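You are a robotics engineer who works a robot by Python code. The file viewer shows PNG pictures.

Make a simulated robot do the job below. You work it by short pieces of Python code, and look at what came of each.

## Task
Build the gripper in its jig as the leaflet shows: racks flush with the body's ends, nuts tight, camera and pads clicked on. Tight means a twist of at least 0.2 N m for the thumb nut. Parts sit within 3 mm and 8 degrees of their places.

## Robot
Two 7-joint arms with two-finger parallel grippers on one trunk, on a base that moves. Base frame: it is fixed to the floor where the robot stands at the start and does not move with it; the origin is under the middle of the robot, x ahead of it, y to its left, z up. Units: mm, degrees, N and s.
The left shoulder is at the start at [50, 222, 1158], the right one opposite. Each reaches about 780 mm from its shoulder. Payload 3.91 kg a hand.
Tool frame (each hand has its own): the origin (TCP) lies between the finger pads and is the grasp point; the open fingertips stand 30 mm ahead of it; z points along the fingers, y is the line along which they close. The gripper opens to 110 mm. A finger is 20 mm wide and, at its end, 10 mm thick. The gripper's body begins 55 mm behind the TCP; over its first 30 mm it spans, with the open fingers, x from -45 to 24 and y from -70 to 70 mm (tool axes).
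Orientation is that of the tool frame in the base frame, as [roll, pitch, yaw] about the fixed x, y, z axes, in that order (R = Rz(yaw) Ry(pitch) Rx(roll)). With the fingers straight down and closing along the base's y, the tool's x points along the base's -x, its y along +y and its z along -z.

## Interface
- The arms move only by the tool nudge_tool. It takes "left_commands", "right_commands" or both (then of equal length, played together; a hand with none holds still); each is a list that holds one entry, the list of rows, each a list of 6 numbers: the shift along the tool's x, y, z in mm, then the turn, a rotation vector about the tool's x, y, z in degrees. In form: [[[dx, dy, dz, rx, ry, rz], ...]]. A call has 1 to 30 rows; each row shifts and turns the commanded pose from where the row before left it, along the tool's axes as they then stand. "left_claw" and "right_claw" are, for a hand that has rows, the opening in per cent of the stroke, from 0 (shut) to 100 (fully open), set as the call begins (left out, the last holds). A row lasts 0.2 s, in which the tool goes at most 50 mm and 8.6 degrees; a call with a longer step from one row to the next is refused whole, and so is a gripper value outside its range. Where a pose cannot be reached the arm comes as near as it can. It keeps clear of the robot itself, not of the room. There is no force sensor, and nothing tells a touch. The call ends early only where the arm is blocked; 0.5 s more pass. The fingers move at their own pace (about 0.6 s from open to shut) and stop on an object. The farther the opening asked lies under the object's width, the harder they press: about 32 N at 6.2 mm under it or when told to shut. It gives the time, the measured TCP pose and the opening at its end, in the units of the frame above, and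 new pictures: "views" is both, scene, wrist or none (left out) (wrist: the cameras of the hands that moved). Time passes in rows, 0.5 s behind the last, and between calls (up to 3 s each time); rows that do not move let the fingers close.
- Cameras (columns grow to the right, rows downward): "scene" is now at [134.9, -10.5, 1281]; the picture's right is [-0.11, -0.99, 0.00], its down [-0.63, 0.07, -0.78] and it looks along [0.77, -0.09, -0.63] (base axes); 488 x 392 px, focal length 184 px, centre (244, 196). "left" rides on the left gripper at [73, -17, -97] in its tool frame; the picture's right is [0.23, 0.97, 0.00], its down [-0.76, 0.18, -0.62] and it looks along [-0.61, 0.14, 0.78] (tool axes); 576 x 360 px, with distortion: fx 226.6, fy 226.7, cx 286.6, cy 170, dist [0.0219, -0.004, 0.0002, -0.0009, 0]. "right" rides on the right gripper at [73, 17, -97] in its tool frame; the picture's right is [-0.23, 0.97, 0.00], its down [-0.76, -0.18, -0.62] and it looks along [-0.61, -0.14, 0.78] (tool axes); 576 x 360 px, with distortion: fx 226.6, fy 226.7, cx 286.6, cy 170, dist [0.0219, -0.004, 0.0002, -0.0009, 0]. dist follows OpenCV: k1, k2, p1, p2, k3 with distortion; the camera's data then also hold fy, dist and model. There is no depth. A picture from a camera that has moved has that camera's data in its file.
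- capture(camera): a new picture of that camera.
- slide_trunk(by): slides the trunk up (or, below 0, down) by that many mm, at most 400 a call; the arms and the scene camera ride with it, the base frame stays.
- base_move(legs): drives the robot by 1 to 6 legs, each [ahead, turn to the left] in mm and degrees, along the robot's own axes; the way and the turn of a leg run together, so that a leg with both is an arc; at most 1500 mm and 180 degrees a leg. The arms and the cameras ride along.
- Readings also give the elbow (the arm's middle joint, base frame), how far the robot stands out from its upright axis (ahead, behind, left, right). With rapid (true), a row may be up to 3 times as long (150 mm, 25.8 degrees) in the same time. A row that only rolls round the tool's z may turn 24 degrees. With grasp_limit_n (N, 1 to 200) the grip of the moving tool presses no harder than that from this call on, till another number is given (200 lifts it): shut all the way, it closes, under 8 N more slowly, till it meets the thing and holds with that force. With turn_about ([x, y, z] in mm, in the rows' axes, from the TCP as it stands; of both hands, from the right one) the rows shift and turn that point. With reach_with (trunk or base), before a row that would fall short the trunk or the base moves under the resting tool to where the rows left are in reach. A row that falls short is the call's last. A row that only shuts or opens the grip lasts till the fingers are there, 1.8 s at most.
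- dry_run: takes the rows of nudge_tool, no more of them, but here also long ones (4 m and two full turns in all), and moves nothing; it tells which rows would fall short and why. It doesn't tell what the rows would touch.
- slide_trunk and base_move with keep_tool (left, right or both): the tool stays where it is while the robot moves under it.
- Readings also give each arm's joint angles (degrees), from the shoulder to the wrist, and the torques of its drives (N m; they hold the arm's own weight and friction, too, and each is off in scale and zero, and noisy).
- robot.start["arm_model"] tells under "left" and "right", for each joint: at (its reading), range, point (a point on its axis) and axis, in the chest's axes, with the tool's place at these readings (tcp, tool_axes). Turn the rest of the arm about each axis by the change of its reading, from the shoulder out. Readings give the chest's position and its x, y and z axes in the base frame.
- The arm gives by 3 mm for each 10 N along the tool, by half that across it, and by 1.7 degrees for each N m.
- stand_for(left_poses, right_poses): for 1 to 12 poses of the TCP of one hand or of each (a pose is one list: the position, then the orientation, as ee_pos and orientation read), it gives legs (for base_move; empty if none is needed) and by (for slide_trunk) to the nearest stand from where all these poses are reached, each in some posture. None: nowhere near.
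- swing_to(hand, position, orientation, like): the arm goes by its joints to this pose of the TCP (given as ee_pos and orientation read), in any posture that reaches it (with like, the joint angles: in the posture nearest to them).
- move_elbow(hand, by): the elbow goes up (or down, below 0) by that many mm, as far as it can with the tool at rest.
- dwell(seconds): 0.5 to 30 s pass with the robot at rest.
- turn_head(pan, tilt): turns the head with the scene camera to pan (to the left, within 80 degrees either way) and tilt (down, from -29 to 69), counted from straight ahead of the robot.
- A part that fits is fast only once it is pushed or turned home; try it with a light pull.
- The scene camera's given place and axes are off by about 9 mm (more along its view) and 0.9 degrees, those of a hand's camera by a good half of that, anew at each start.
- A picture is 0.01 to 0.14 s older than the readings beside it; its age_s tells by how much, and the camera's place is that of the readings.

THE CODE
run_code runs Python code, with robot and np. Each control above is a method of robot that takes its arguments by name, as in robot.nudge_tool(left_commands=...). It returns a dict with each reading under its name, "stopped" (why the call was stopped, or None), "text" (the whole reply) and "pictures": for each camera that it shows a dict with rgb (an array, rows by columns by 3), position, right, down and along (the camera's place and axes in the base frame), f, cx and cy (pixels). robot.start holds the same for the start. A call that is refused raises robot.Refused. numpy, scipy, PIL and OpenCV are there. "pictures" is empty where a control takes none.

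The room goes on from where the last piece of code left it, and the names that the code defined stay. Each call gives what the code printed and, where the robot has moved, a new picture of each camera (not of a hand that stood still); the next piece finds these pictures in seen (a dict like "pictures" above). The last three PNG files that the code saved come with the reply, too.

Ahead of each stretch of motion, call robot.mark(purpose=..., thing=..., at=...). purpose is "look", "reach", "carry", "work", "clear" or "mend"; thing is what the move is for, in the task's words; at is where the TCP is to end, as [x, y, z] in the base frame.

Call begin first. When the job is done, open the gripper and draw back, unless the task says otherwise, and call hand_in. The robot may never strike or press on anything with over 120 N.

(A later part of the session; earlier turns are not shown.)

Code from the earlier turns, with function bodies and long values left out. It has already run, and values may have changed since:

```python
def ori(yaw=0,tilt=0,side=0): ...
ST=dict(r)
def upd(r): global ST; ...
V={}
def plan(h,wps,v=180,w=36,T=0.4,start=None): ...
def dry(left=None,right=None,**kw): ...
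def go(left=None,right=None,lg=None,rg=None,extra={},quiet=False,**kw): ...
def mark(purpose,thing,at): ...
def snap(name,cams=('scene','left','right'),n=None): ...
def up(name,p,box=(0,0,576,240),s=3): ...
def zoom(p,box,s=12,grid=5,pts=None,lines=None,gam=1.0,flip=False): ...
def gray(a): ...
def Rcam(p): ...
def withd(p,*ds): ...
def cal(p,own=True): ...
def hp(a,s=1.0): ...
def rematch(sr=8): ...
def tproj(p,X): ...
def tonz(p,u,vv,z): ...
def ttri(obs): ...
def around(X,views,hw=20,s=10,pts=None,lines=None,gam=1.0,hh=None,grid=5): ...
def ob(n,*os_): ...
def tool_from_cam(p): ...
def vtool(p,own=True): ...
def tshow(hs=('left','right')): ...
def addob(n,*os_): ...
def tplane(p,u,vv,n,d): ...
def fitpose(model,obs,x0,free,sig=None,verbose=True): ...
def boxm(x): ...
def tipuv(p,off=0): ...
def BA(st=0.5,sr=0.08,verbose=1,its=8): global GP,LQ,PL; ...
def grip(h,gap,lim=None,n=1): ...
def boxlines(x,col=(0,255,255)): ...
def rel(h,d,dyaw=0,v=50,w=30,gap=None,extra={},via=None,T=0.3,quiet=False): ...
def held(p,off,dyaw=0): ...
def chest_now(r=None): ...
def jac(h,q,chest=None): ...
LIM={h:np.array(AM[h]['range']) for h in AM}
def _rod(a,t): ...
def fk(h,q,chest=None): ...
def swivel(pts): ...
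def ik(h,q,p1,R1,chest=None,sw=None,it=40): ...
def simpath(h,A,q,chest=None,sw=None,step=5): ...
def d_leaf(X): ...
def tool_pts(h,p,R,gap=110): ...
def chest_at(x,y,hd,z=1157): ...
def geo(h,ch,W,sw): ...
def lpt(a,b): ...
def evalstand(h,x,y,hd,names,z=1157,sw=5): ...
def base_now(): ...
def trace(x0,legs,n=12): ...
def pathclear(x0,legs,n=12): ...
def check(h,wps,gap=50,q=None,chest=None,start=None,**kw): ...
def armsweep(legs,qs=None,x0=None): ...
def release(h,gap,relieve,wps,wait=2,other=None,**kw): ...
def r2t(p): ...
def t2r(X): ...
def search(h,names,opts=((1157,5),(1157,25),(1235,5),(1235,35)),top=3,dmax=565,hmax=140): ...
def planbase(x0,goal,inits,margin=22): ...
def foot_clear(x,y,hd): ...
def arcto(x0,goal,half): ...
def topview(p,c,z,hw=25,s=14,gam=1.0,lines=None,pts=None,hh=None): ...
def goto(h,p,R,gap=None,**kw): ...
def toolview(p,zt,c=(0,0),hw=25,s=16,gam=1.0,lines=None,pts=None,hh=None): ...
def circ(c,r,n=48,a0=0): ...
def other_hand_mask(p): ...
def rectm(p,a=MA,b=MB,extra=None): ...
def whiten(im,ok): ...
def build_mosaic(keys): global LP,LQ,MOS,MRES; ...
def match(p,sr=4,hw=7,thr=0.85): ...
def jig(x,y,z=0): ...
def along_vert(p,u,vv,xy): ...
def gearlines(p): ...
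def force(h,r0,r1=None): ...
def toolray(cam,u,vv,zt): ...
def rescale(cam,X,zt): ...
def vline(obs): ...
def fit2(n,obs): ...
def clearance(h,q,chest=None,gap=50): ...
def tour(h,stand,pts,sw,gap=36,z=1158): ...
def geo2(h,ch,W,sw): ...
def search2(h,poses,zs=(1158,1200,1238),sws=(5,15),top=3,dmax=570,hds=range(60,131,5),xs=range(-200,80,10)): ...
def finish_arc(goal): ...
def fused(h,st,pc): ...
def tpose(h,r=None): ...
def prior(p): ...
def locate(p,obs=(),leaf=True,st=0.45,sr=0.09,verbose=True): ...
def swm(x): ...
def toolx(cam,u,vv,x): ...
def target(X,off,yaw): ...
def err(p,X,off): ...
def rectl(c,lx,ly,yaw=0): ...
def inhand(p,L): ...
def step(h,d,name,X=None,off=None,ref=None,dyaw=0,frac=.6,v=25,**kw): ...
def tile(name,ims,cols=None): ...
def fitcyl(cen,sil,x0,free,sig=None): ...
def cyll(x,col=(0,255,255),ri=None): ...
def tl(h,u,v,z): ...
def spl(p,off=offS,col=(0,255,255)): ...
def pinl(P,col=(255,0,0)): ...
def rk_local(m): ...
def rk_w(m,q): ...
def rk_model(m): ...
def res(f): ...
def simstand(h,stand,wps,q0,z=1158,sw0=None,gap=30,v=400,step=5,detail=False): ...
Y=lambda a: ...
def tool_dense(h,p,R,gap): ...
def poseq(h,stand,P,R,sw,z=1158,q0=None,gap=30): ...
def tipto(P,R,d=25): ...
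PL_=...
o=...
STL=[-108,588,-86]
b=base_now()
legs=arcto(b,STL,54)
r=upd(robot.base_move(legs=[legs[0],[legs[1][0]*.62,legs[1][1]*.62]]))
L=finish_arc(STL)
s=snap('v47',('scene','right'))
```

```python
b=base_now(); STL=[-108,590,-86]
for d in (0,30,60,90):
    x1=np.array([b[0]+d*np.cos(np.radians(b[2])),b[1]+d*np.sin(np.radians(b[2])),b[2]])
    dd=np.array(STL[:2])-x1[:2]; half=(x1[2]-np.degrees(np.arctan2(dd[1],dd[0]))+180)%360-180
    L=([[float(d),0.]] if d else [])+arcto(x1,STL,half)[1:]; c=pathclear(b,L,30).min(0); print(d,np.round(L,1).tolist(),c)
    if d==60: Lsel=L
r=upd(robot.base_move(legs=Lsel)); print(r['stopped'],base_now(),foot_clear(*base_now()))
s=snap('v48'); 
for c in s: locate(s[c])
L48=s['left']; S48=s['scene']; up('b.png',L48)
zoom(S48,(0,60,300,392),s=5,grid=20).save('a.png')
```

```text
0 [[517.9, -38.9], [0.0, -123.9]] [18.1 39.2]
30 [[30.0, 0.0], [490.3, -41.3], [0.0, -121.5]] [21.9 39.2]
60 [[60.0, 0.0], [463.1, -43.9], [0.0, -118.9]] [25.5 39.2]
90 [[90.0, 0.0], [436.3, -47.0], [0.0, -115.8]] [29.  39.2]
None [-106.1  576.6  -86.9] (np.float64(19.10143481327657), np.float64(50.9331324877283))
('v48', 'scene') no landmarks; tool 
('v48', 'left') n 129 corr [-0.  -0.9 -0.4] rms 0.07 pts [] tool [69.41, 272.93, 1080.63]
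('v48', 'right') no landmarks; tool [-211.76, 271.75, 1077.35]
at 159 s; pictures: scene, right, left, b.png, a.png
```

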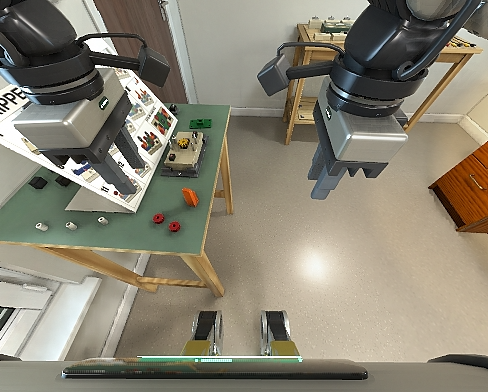

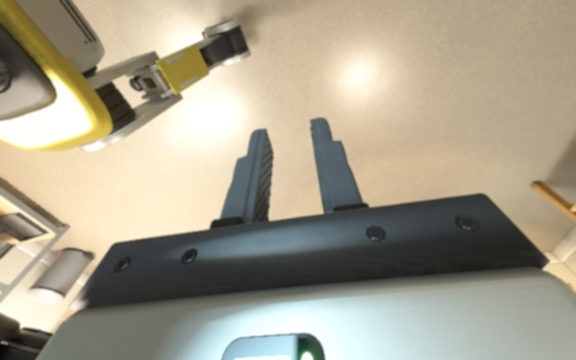

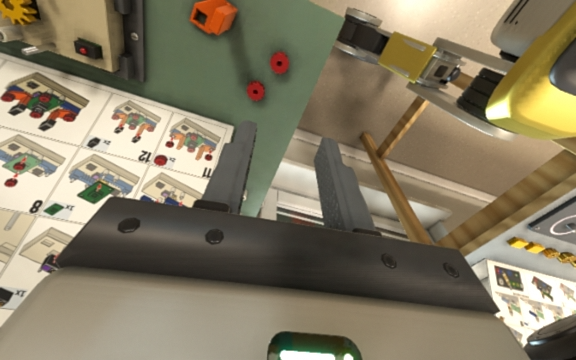

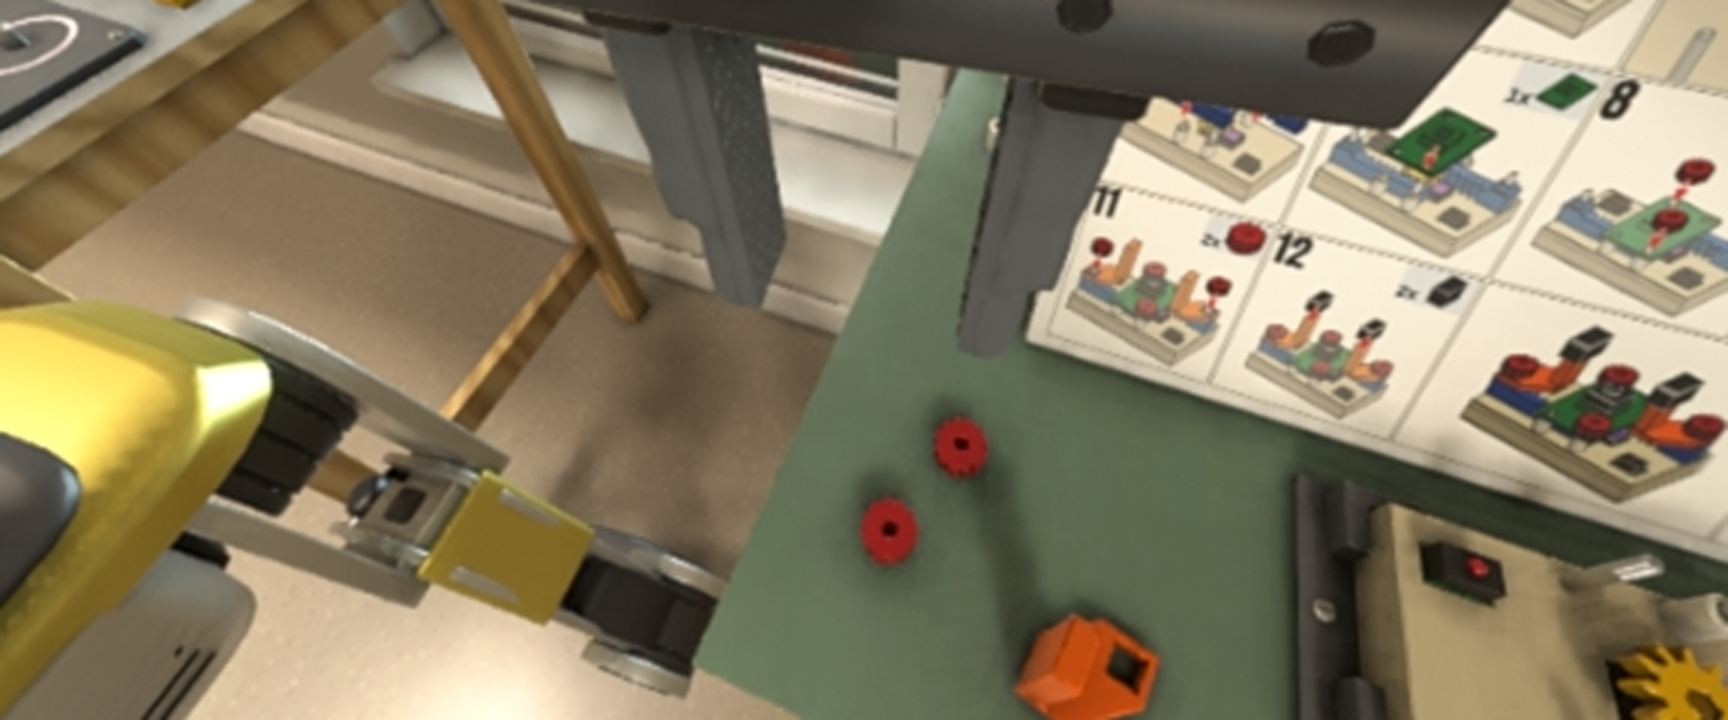

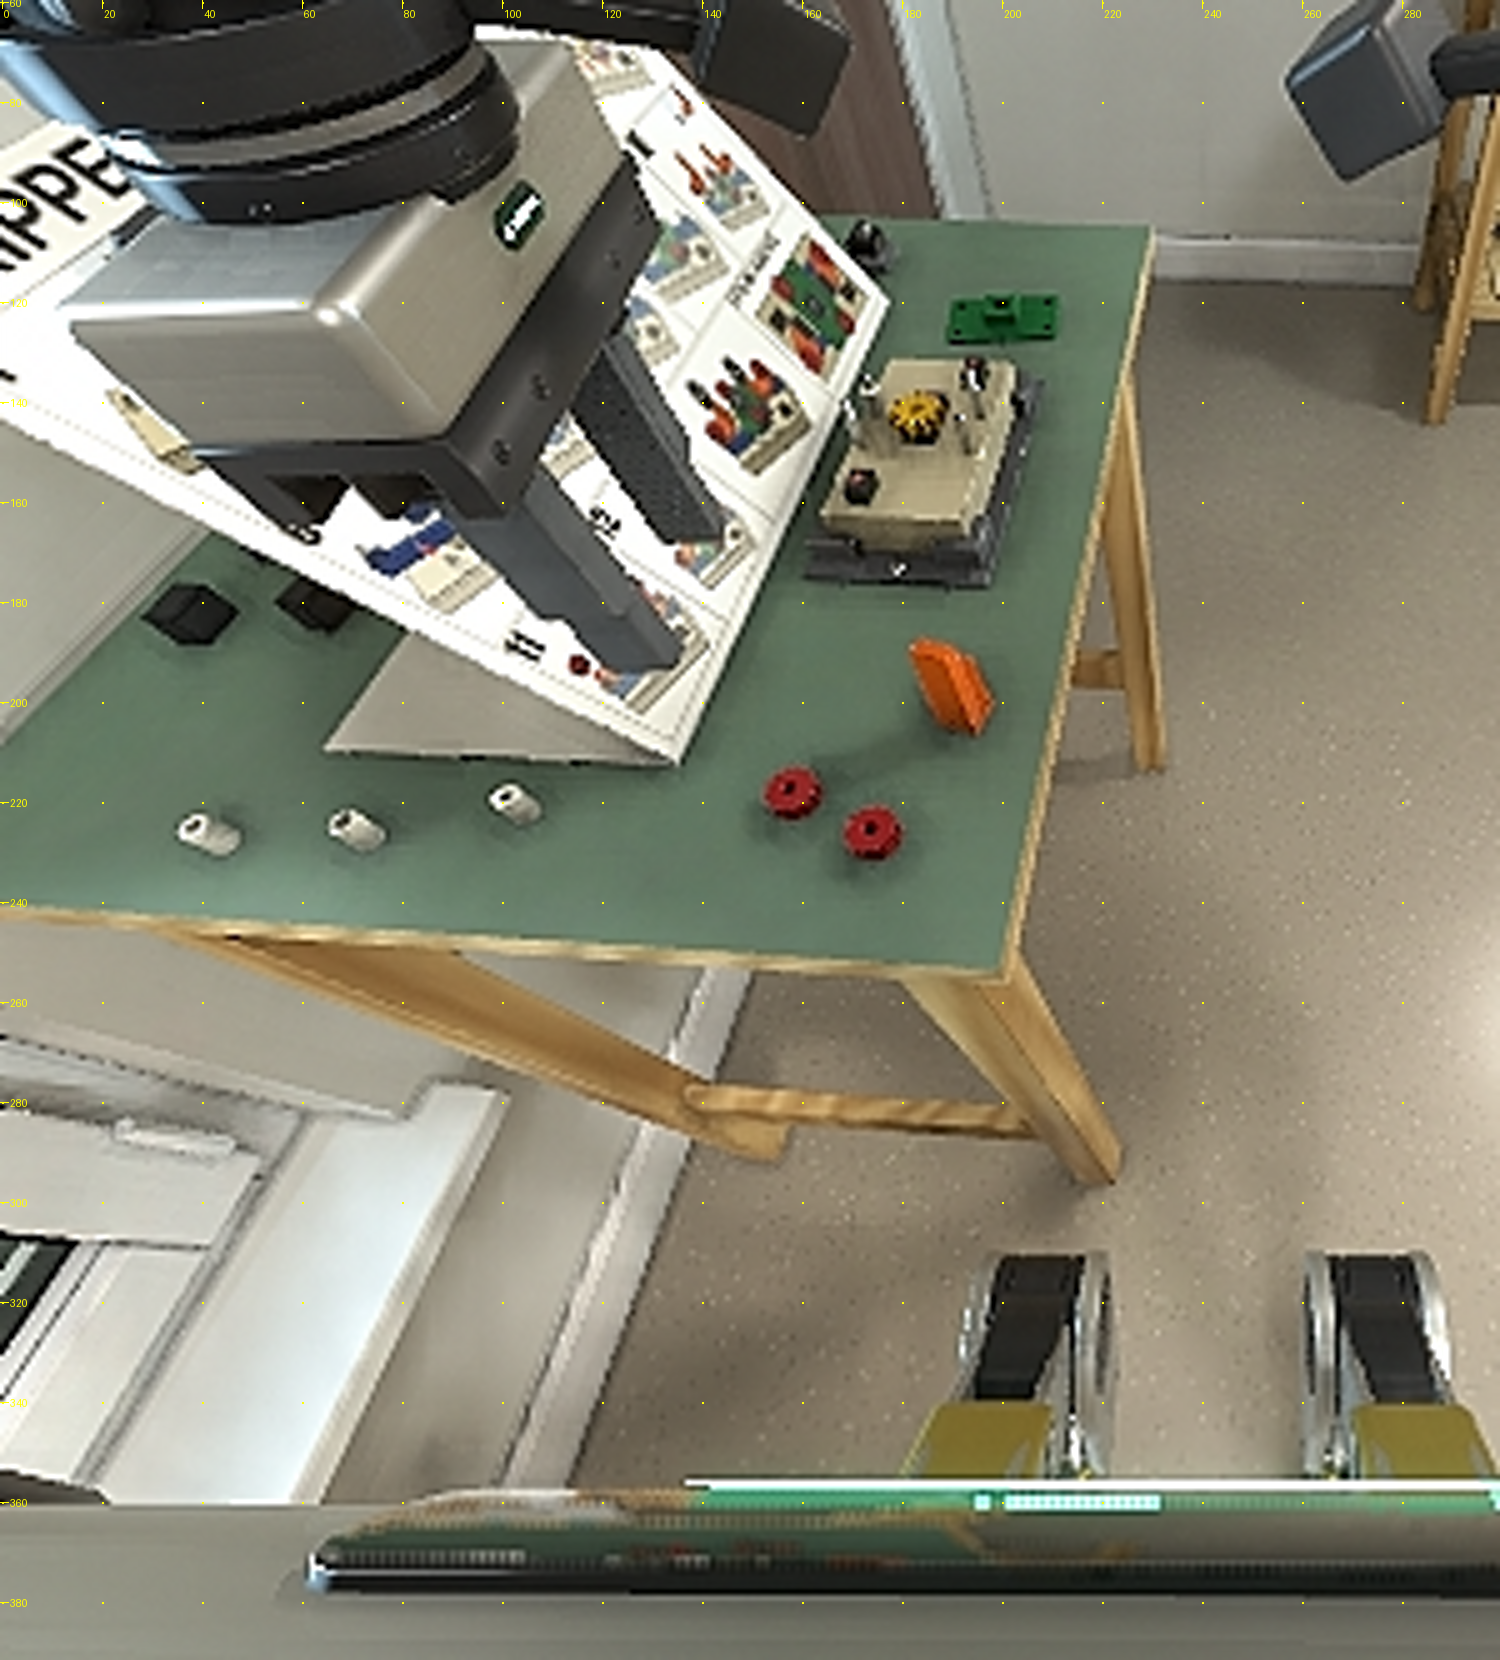

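```python
for n,(u,v),z in (('sp1',(100.5,219),867.5),('sp2',(67.7,224.2),867.5),('sp3',(38,224.7),867.5),('corner',(135.2,212.2),851),('plate',(64.5,209),851),('nut1',(173.6,225.1),863),('nut2',(157.4,217.2),863)):
    print(n,np.round(tonz(S48,u,v,z),1))
print(tonz(L48,575-889/3+.3,359-529/3+.3-120,863), L48['rgb'].shape)
def tool_pts(h,p,R,gap=110): return tool_dense(h,p,R,gap)
def chk(h,wps,sw=3,gap=28,q=None,start=None,chest=None,v=200,w=40):
    q=np.array(ST[h+'_joint angles']) if q is None else q; A=plan(h,wps,start=start,v=v,w=w); out=simpath(h,A,q,chest,sw); Q=np.array([o[0] for o in out]); C=np.array([clearance(h,q_,chest,gap) for q_ in Q])
    mg=np.minimum(Q-LIM[h][:,0],LIM[h][:,1]-Q).min(0); i=C.argmin(0)
    print(h,'ik %.1f %.1f'%(max(o[1] for o in out),max(o[2] for o in out)),'clear',np.round(C.min(0)),'tool at',np.round(fk(h,Q[i[1]],chest)[0]),'arm at',np.round(fk(h,Q[i[0]],chest)[0]),'margins',np.round(mg),'end q',np.round(Q[-1]),'%.1f s'%(len(A)*.02))
    return Q[-1]
for yaw,tilt in ((-80,24),(-80,20),(-70,22),(-95,22)):
    Rs=ori(yaw,tilt); G=tipto([248,256,862],Rs)
    wps=[([130,262,1010],ori(yaw*.6,tilt*.3)),(G+[-40,-2,50],Rs),(G+[0,0,28],Rs),(G,Rs)]
    print(yaw,tilt); chk('left',wps)
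```

```text
sp1 [252.9 256.6 867.5]
sp2 [324.7 275.  867.5]
sp3 [395.4 280.5 867.5]
corner [187.4 223.6 851. ]
plate [378.9 225.1 851. ]
nut1 [ 70.9 260.1 863. ]
nut2 [117.5 241.  863. ]
[ 69.  261.3 863. ] (360, 576, 3)
-80 24
left ik 0.0 0.0 clear [ 83.  12. 106.] tool at [233. 265. 915.] arm at [246. 266. 885.] margins [27. 60. 46.  0. 32. 18. 51.] end q [ -34.   82.   12.  137. -132.   66. -121.] 3.1 s
-80 20
left ik 0.0 0.0 clear [ 72.  11. 106.] tool at [247. 264. 885.] arm at [247. 264. 885.] margins [43. 60. 46.  3. 38. 18. 49.] end q [ -20.   84.   -1.  135. -126.   68. -123.] 3.1 s
-70 22
left ik 0.0 0.0 clear [ 81.   8. 107.] tool at [230. 264. 918.] arm at [245. 265. 885.] margins [60. 61. 47.  2. 32. 18. 63.] end q [  -2.   84.  -19.  137. -132.   72. -108.] 2.8 s
-95 22
left ik 34.4 5.0 clear [ 69.   2. 106.] tool at [255. 246. 913.] arm at [255. 246. 913.] margins [37. 48.  0.  2. 42. 18. 28.] end q [ 132.   99. -147.  134. -122.   62. -144.] 3.5 s
at 159 s; pictures: none, as the robot has not moved
```

```python
Rs=ori(-80,21); G=tipto([249.5,259,862],Rs)
wps=[([130,258,1000],ori(-45,5)),(G+[-45,-4,52],Rs),(G+[0,0,30],Rs,100)]
check('left',wps+[(G,Rs)],gap=30,v=200,w=40)
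dry(left=wps+[(G,Rs)],v=200,w=40)
```

```text
left ik err 0.1 0.0 clear arm/tool/wall [ 76.3  13.8 105.5] joint margins [58. 55. 37.  2. 37. 19. 52.] end q [  86.   91. -110.  136. -127.   62. -118.] elbow [ 414.4  544.5 1149.9]
rows 17 every row is in reach
at 159 s; pictures: scene
```

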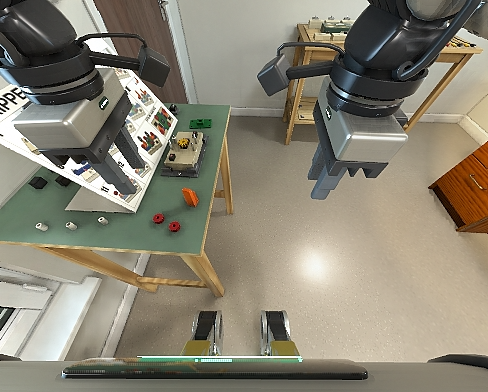

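```python
mark('reach','spacer',G)
go(left=wps,lg=30,v=200,w=40)
s=snap('v49',('left','scene')); L49=s['left']; locate(L49)
c=dict(x=249.5,y=259,z=867.5,h=18,r=6.5)
ims=around(np.array([249.5,259,860]),[L49],hw=30,s=14,lines=cyll(c))+around(np.array([249.5,259,860]),[L49],hw=30,s=14)
tile('a.png',ims,2); up('b.png',L49)
```

```text
left [248.24, 267.0, 915.14] read [249.1 265.8 914.5] yaw -79.89 z-axis [3.74, -20.11] gap 29.7 
   q [88.2, 93.2, -104.4, 138.1, -120.3, 67.2, -121.9] tq [3.73, 0.22, 4.02, 1.49, -0.38, -0.26, 0.02] elb [ 416.5  554.8 1148.1]
t 162.3 stopped None base [-106.1  576.6] -86.9 chest [-109.7  576.4 1154.9]
('v49', 'left') no landmarks; tool [248.24, 267.0, 915.14]
at 162 s; pictures: scene, left, a.png, b.png
```

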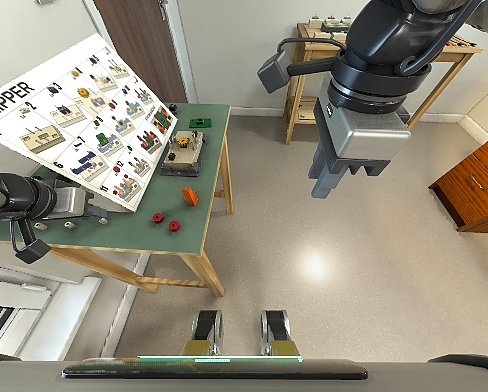

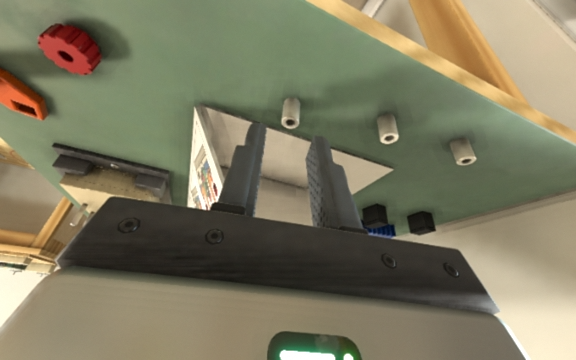

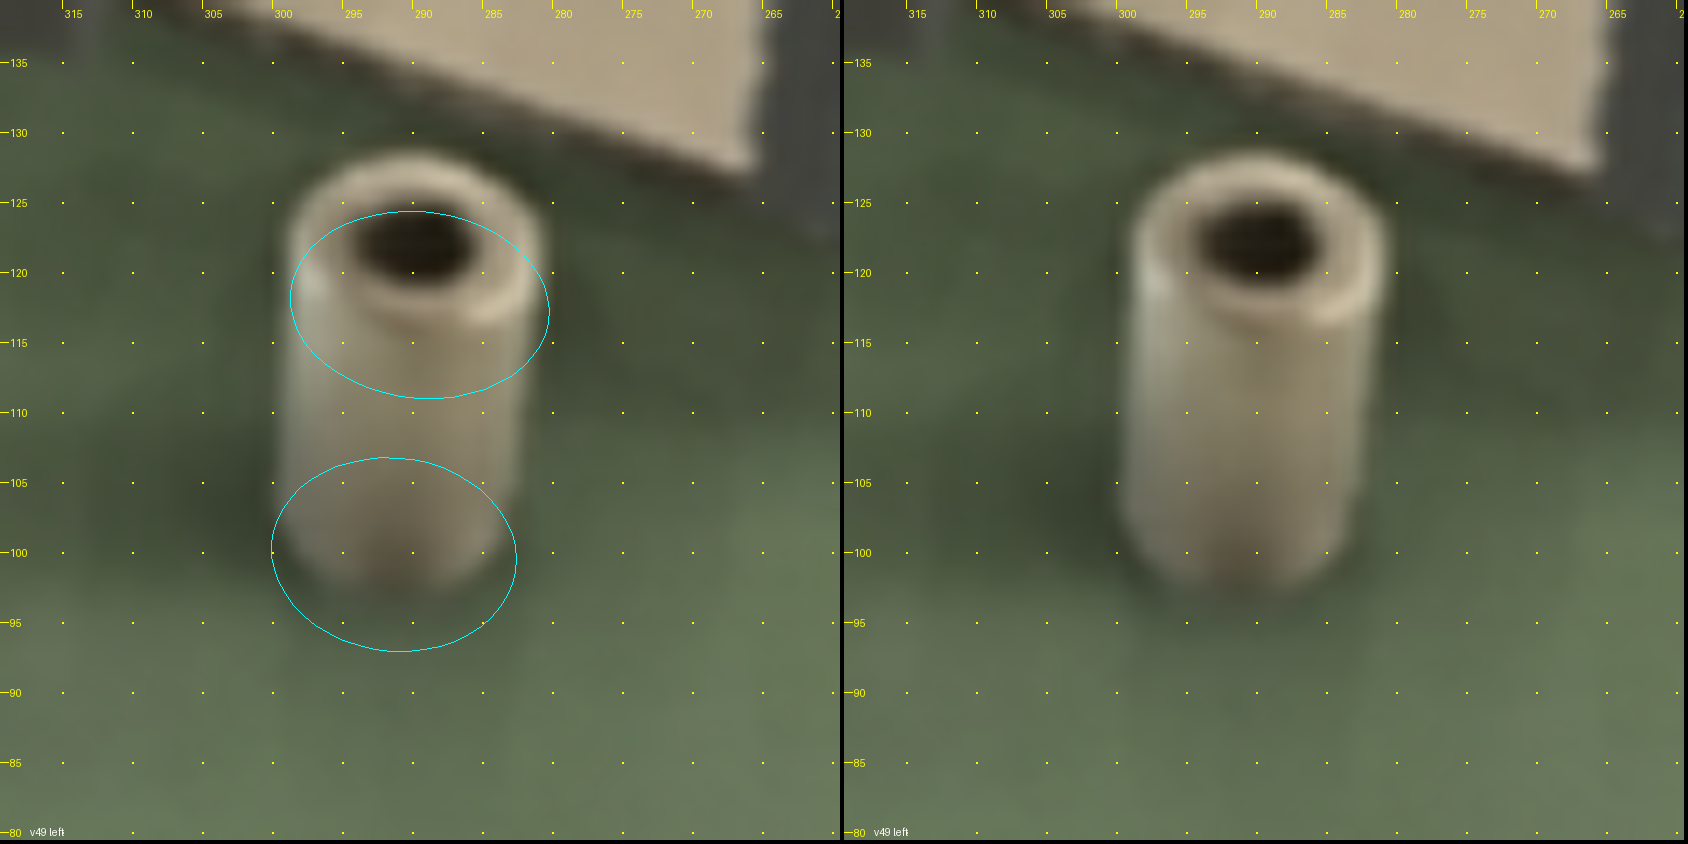

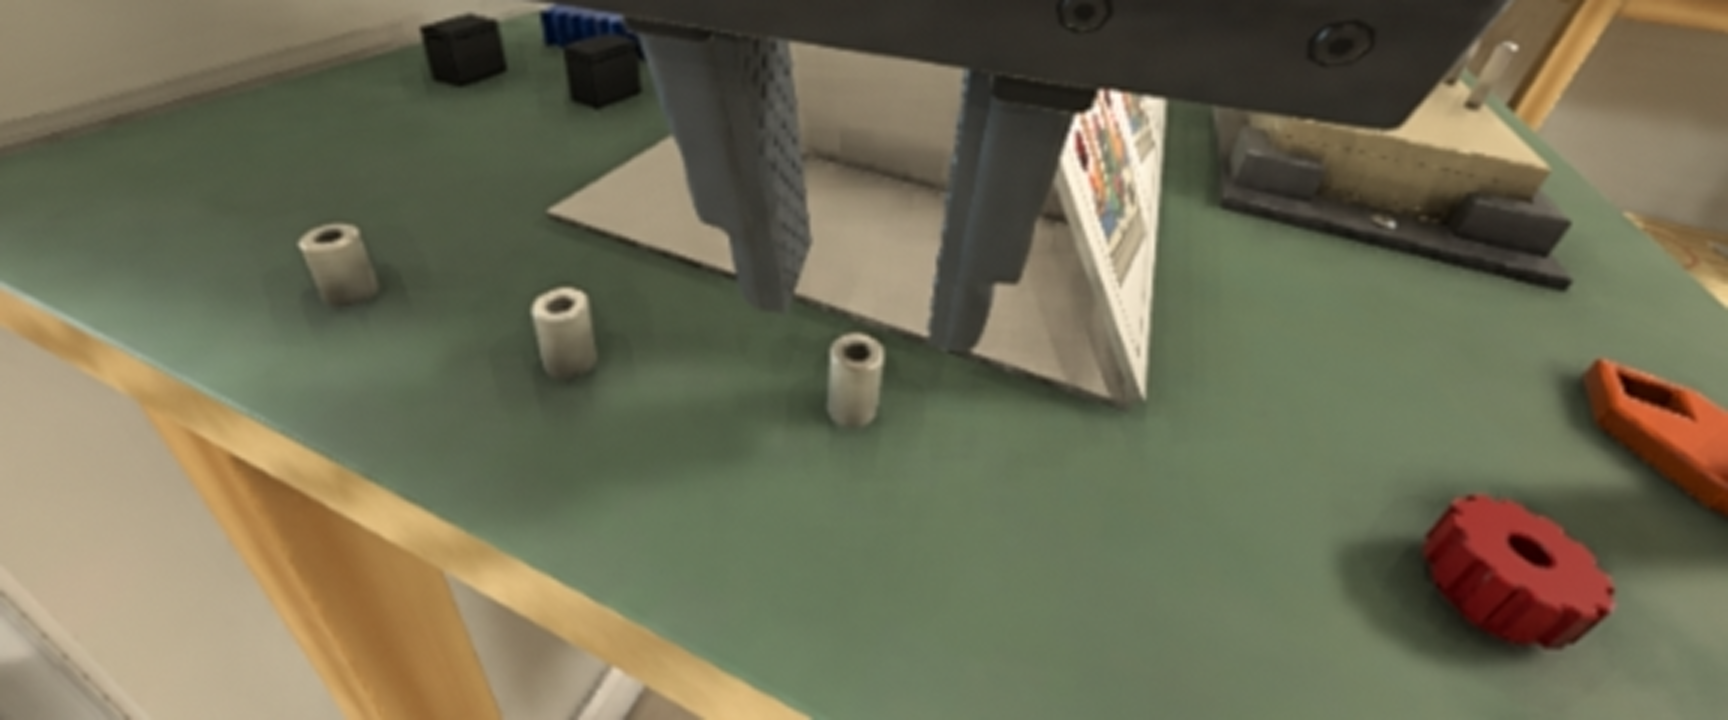

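```python
def upx(x,y): return 575-(x-1)/3,239-(y-1)/3
print('corner',tonz(L49,*upx(1146,400),851),'plate',tonz(L49,*upx(548,211),851))
for n,(x,y) in (('sp1',(856.5,351.5)),('sp2',(560,304)),('sp3',(329.5,236))):
    print(n,[np.round(tonz(L49,*upx(x,y),z),1).tolist() for z in (866.5,867.5,868.5)])
ims=[]
for P in ([249,255,860],[319,273,860],[390,280,860]): ims+=around(np.array(P),[L49],hw=22,s=14)
tile('a.png',ims,3)
for p in (S48,V['v49']['scene']):
    print(p['name'],ttri([(L49,289.7,122.1),(p,100.5,219)]) if p is S48 else '')
```

```text
corner [182.3 219.5 851. ] plate [378.  224.8 851. ]
sp1 [[251.8, 254.2, 866.5], [251.4, 255.2, 867.5], [251.1, 256.2, 868.5]]
sp2 [[324.3, 273.1, 866.5], [323.3, 273.9, 867.5], [322.3, 274.8, 868.5]]
sp3 [[396.6, 279.4, 866.5], [395.0, 280.2, 867.5], [393.4, 281.0, 868.5]]
v48 (array([250.4, 258. , 870.3]), [0.0, 0.0])
v49
at 162 s; pictures: a.png
```

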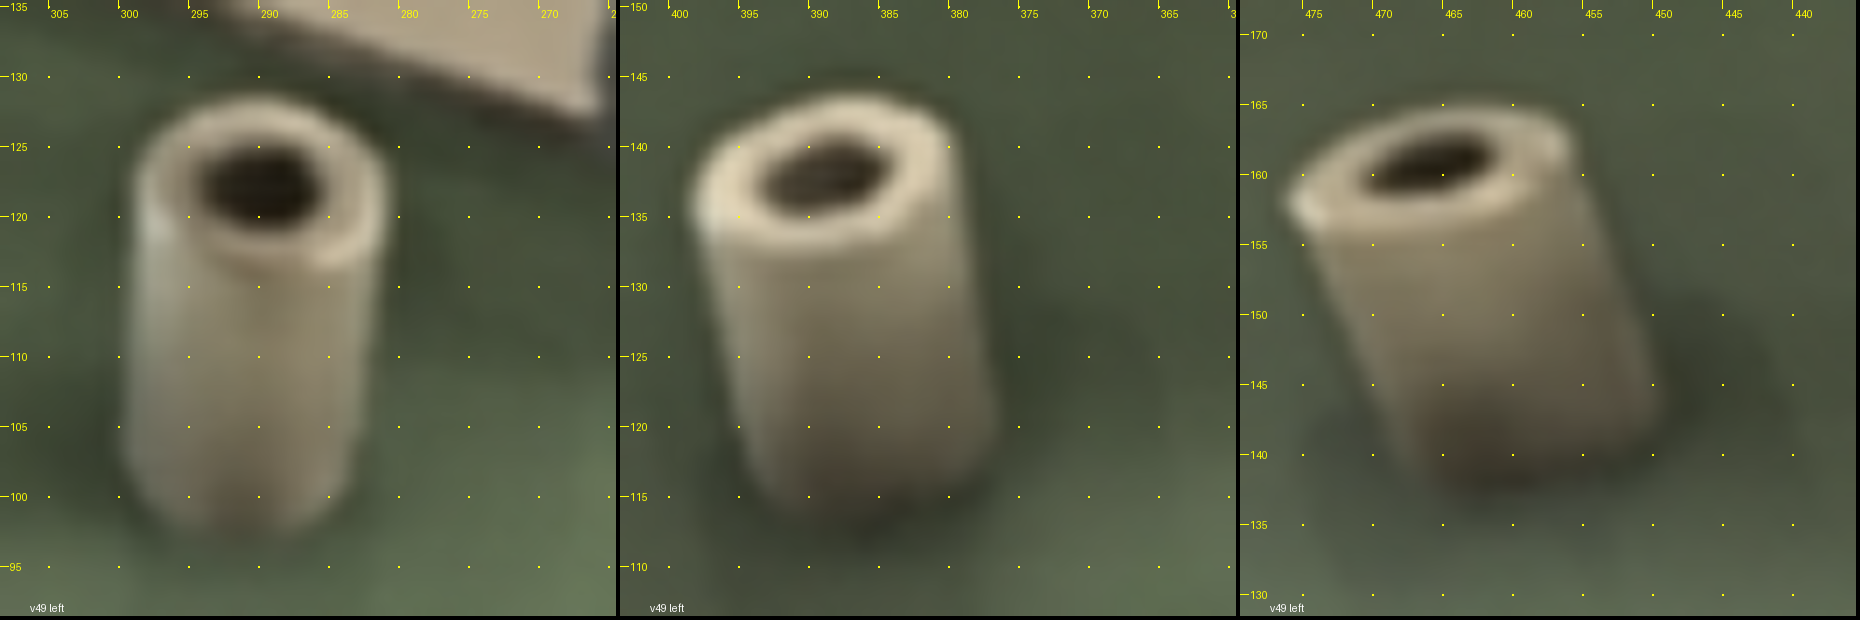

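```python
tp,tR=vtool(L49); G1=tipto([251.2,256,862.3],tR); d=G1-tp; print(d)
p,e=step('left',d,'v50',v=60,frac=.5); L50=p
c=dict(x=251.2,y=255.7,z=868,h=18,r=6.5)
ims=around(np.array([251,256,860]),[p],hw=30,s=14,lines=cyll(c))+around(np.array([251,256,860]),[p],hw=30,s=14,gam=.8)
tile('a.png',ims,2)
```

```text
[  1.3  -2.2 -29.5]
left [248.64, 263.53, 885.46] read [249.3 263.6 886.2] yaw -79.97 z-axis [3.69, -20.08] gap 29.7 
   q [84.2, 90.7, -107.3, 135.5, -126.0, 62.7, -118.9] tq [4.4, 0.46, 4.48, 1.57, -0.36, -0.31, 0.19] elb [ 414.6  540.5 1145.2]
t 163.4 stopped None base [-106.1  576.6] -86.9 chest [-109.7  576.5 1154.9]
('v50', 'left') no landmarks; tool [248.64, 263.52, 885.48]
at 163 s; pictures: scene, left, a.png
```

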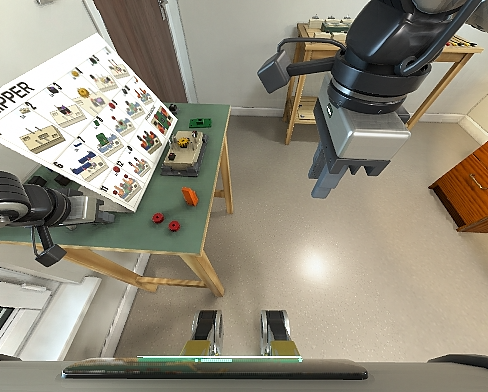

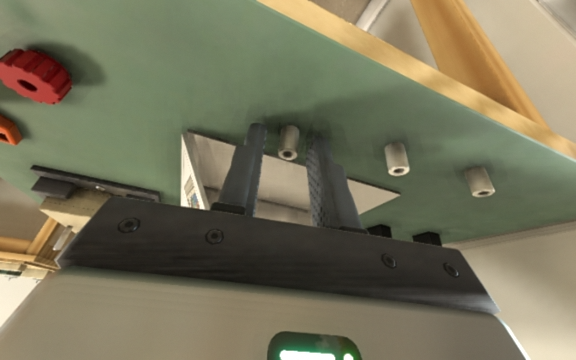

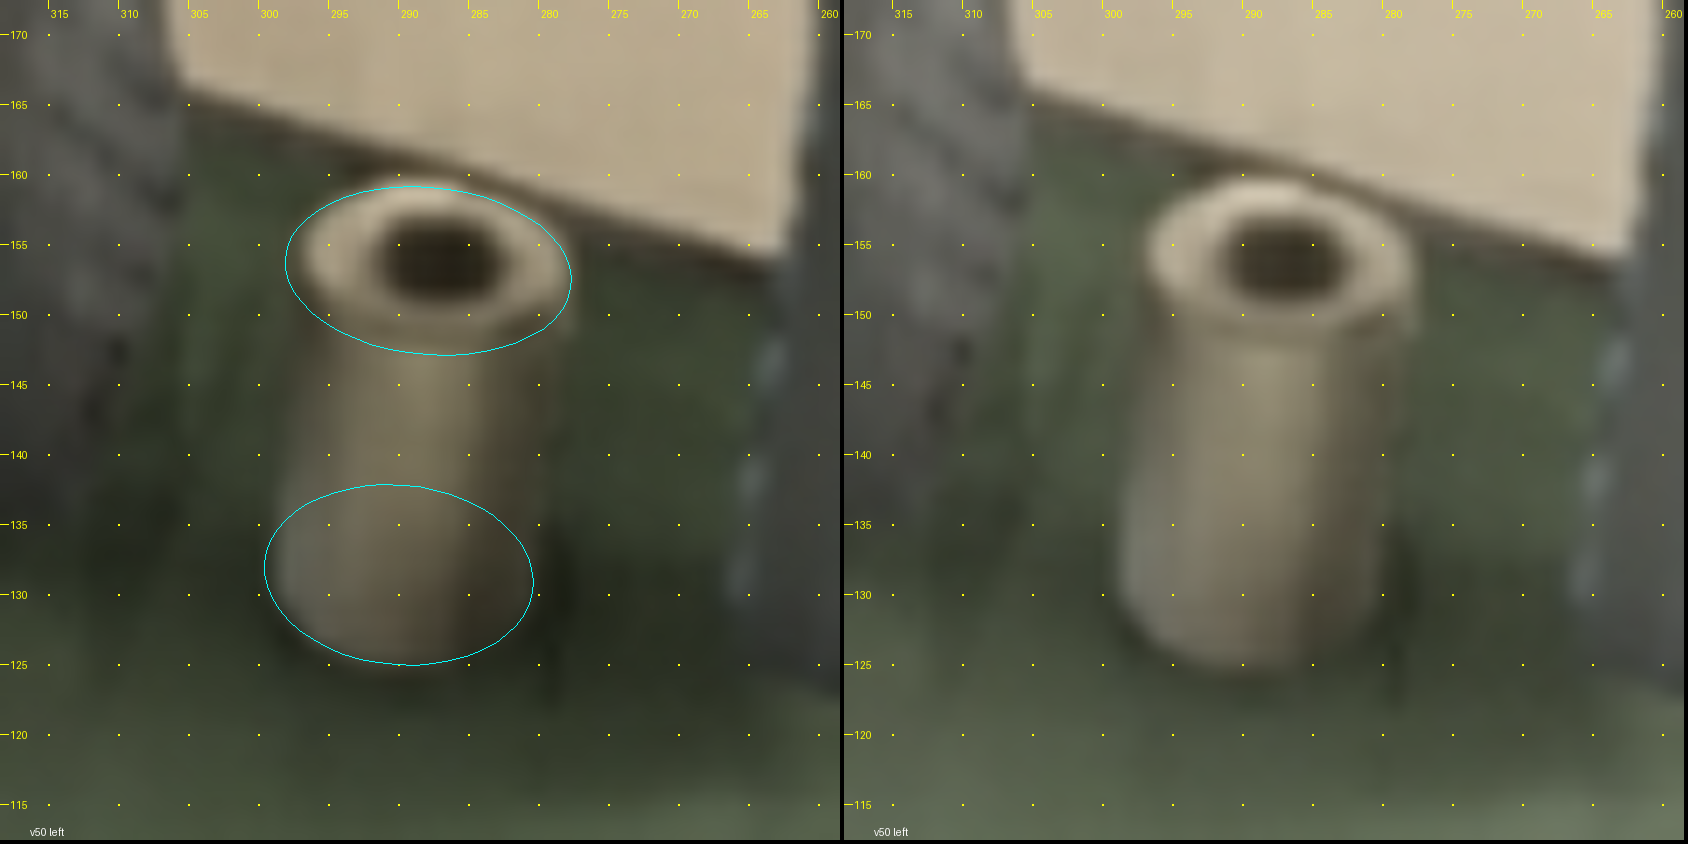

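```python
def spfit(p,top,bot,zs=(866,867,868,869,870),wid=None):
    tp,tR=vtool(p)
    for z in zs:
        c=tonz(p,*top,z); hs=np.arange(14,24,.05); h=hs[np.argmin([abs(np.linalg.norm((tonz(p,*bot,z-h)-c)[:2])-6.5) for h in hs])]
        w='' if wid is None else 'dia %.2f'%np.linalg.norm(tonz(p,*wid[0],z)-tonz(p,*wid[1],z))
        print(z,np.round(c,2).tolist(),'h %.2f'%h,w,'top in tool',np.round(tR.T@(c-tp),2).tolist(),'bottom',np.round(tR.T@(c-[0,0,18]-tp),2).tolist())
spfit(L50,(287.0,153.8),(289.3,124.4),wid=((296.9,154.5),(277.3,153.2)))
spfit(L49,(289.7,122.1),(291,96.8),wid=((298.8,122.5),(280.7,121.6)))
print(ttri([(L49,289.7,122.1),(L50,287.0,153.8)]))
```

```text
866 [251.86, 252.3, 866.0] h 19.60 dia 12.82 top in tool [-3.87, 1.16, 22.35] bottom [2.57, 1.13, 39.16]
867 [251.39, 253.63, 867.0] h 19.30 dia 12.67 top in tool [-2.93, 0.94, 20.91] bottom [3.51, 0.9, 37.72]
868 [250.92, 254.96, 868.0] h 19.00 dia 12.52 top in tool [-1.99, 0.71, 19.48] bottom [4.45, 0.67, 36.29]
869 [250.45, 256.29, 869.0] h 18.70 dia 12.37 top in tool [-1.04, 0.48, 18.05] bottom [5.39, 0.45, 34.86]
870 [249.98, 257.62, 870.0] h 18.40 dia 12.22 top in tool [-0.1, 0.26, 16.62] bottom [6.34, 0.22, 33.43]
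866 [251.83, 253.72, 866.0] h 19.20 dia 13.18 top in tool [4.82, 1.12, 50.79] bottom [11.27, 1.08, 67.59]
867 [251.48, 254.73, 867.0] h 18.95 dia 13.07 top in tool [5.45, 0.95, 49.48] bottom [11.9, 0.91, 66.28]
868 [251.13, 255.74, 868.0] h 18.70 dia 12.95 top in tool [6.07, 0.78, 48.17] bottom [12.52, 0.74, 64.97]
869 [250.77, 256.75, 869.0] h 18.50 dia 12.84 top in tool [6.7, 0.61, 46.86] bottom [13.15, 0.58, 63.66]
870 [250.42, 257.75, 870.0] h 18.25 dia 12.72 top in tool [7.32, 0.44, 45.54] bottom [13.77, 0.41, 62.35]
(array([250.2, 257.6, 869.9]), [0.2, 0.2])
at 163 s; pictures: none, as the robot has not moved
```

```python
grip('left',0)
L51=snap('v51',('left',))['left']; locate(L51); print(force('left',L50['st']))
ims=around(np.array([251,256,860]),[L50,L51],hw=26,s=16,lines=cyll(dict(x=250.45,y=256.3,z=869,h=18.3,r=6.5)),gam=.7)
tile('a.png',ims,2)
offS=np.array([5.5,0.1,35.0]); pinBL=np.array([137.9,12.9,923])
R1=ori(-20,21); T1=pinBL+[0,0,8]-R1@offS; p0,R0=tpose('left')
wps=[(p0+[0,1,22],R0,100),(p0+[-50,-4,52],R0),([120,215,985],ori(-55,21)),(T1+[-8,30,22],R1),(T1,R1,80)]
check('left',wps,gap=13,v=200,w=40); dry(left=wps,v=200,w=40)
```

```text
left [248.89, 263.6, 885.47] read [249.4 263.6 886.2] yaw -79.95 z-axis [3.69, -20.09] gap 11.2 
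   q [84.2, 90.8, -107.3, 135.5, -126.0, 62.7, -118.9] tq [4.33, 0.23, 4.02, 1.43, -0.32, -0.22, 0.12] elb [ 414.6  540.5 1145.2]
t 164.0 stopped None base [-106.1  576.6] -86.9 chest [-109.7  576.5 1154.9]
('v51', 'left') no landmarks; tool [248.89, 263.59, 885.49]
([-0.3, -0.2, 1.2], 0.07)
left ik err 0.1 0.0 clear arm/tool/wall [ 41.9  10.7 106.8] joint margins [75. 48. 40.  2. 38. 17. 52.] end q [  92.   25.  -95.   70. -107.   94.  -69.] elbow [ 240.5  268.8 1160.8]
rows 15 every row is in reach
at 164 s; pictures: scene, left, a.png
```

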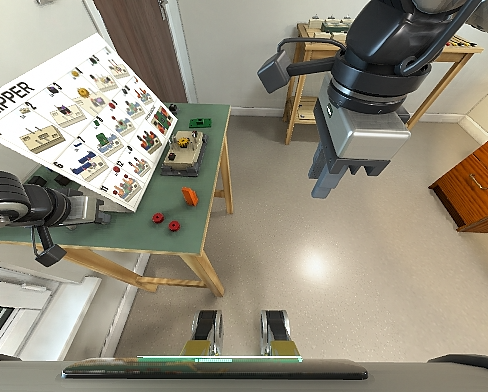

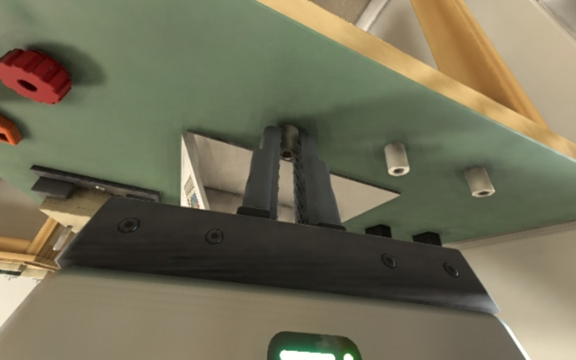

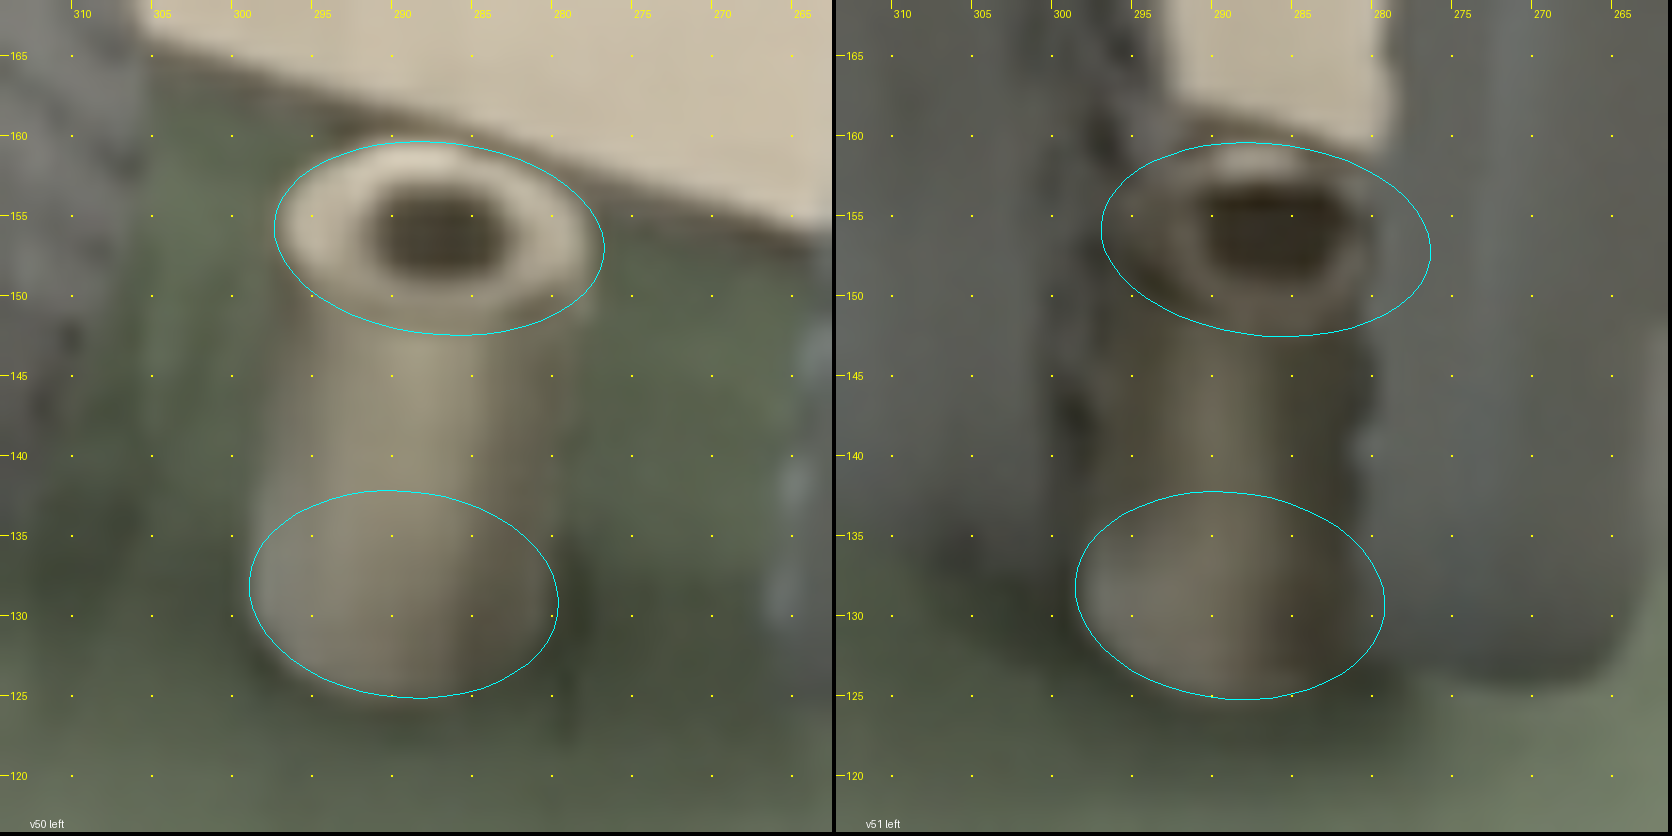

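```python
offS=np.array([5.5,0.25,34.9])
mark('carry','spacer',np.array([137.9,12.9,885.5])-R1@offS)
go(left=wps,v=200,w=40)
s=snap('v52',('left','scene')); L52=s['left']; locate(L52); e=err(L52,pinBL,offS)
def spl(p,off=None,col=(0,255,255)):
    tp,tR=vtool(p); c=tp+tR@(offS if off is None else off)
    return [(circ(c,6.5),col),(circ(c,3.3),col),(circ(c+[0,0,18],6.5),col)]
def showpin(p,P,name='a.png',hw=32,dz=-6):
    c=np.array(P)+[0,0,dz]; tile(name,around(c,[p],hw=hw,s=13,lines=spl(p)+pinl(P))+around(c,[p],hw=hw,s=13,gam=1.2),2)
showpin(L52,pinBL,hw=36); up('b.png',L52)
```

```text
left [130.83, 17.82, 967.95] read [130.6  17.1 967.5] yaw -19.93 z-axis [19.21, -7.34] gap 11.2 
   q [92.7, 25.9, -96.7, 71.1, -105.6, 93.1, -68.1] tq [13.83, 0.36, 4.73, -0.35, -0.52, -0.06, 0.17] elb [ 243.1  266.3 1166.7]
t 167.3 stopped None base [-106.1  576.6] -86.9 chest [-109.7  576.5 1155.2]
('v52', 'left') n 146 corr [-0.   0.3  0.4] rms 0.11 pts [] tool [130.75, 18.06, 968.26]
part at [137.71, 15.56, 933.71] yaw -19.99 error [0.19, -2.66, -10.71]
at 167 s; pictures: scene, left, a.png, b.png
```

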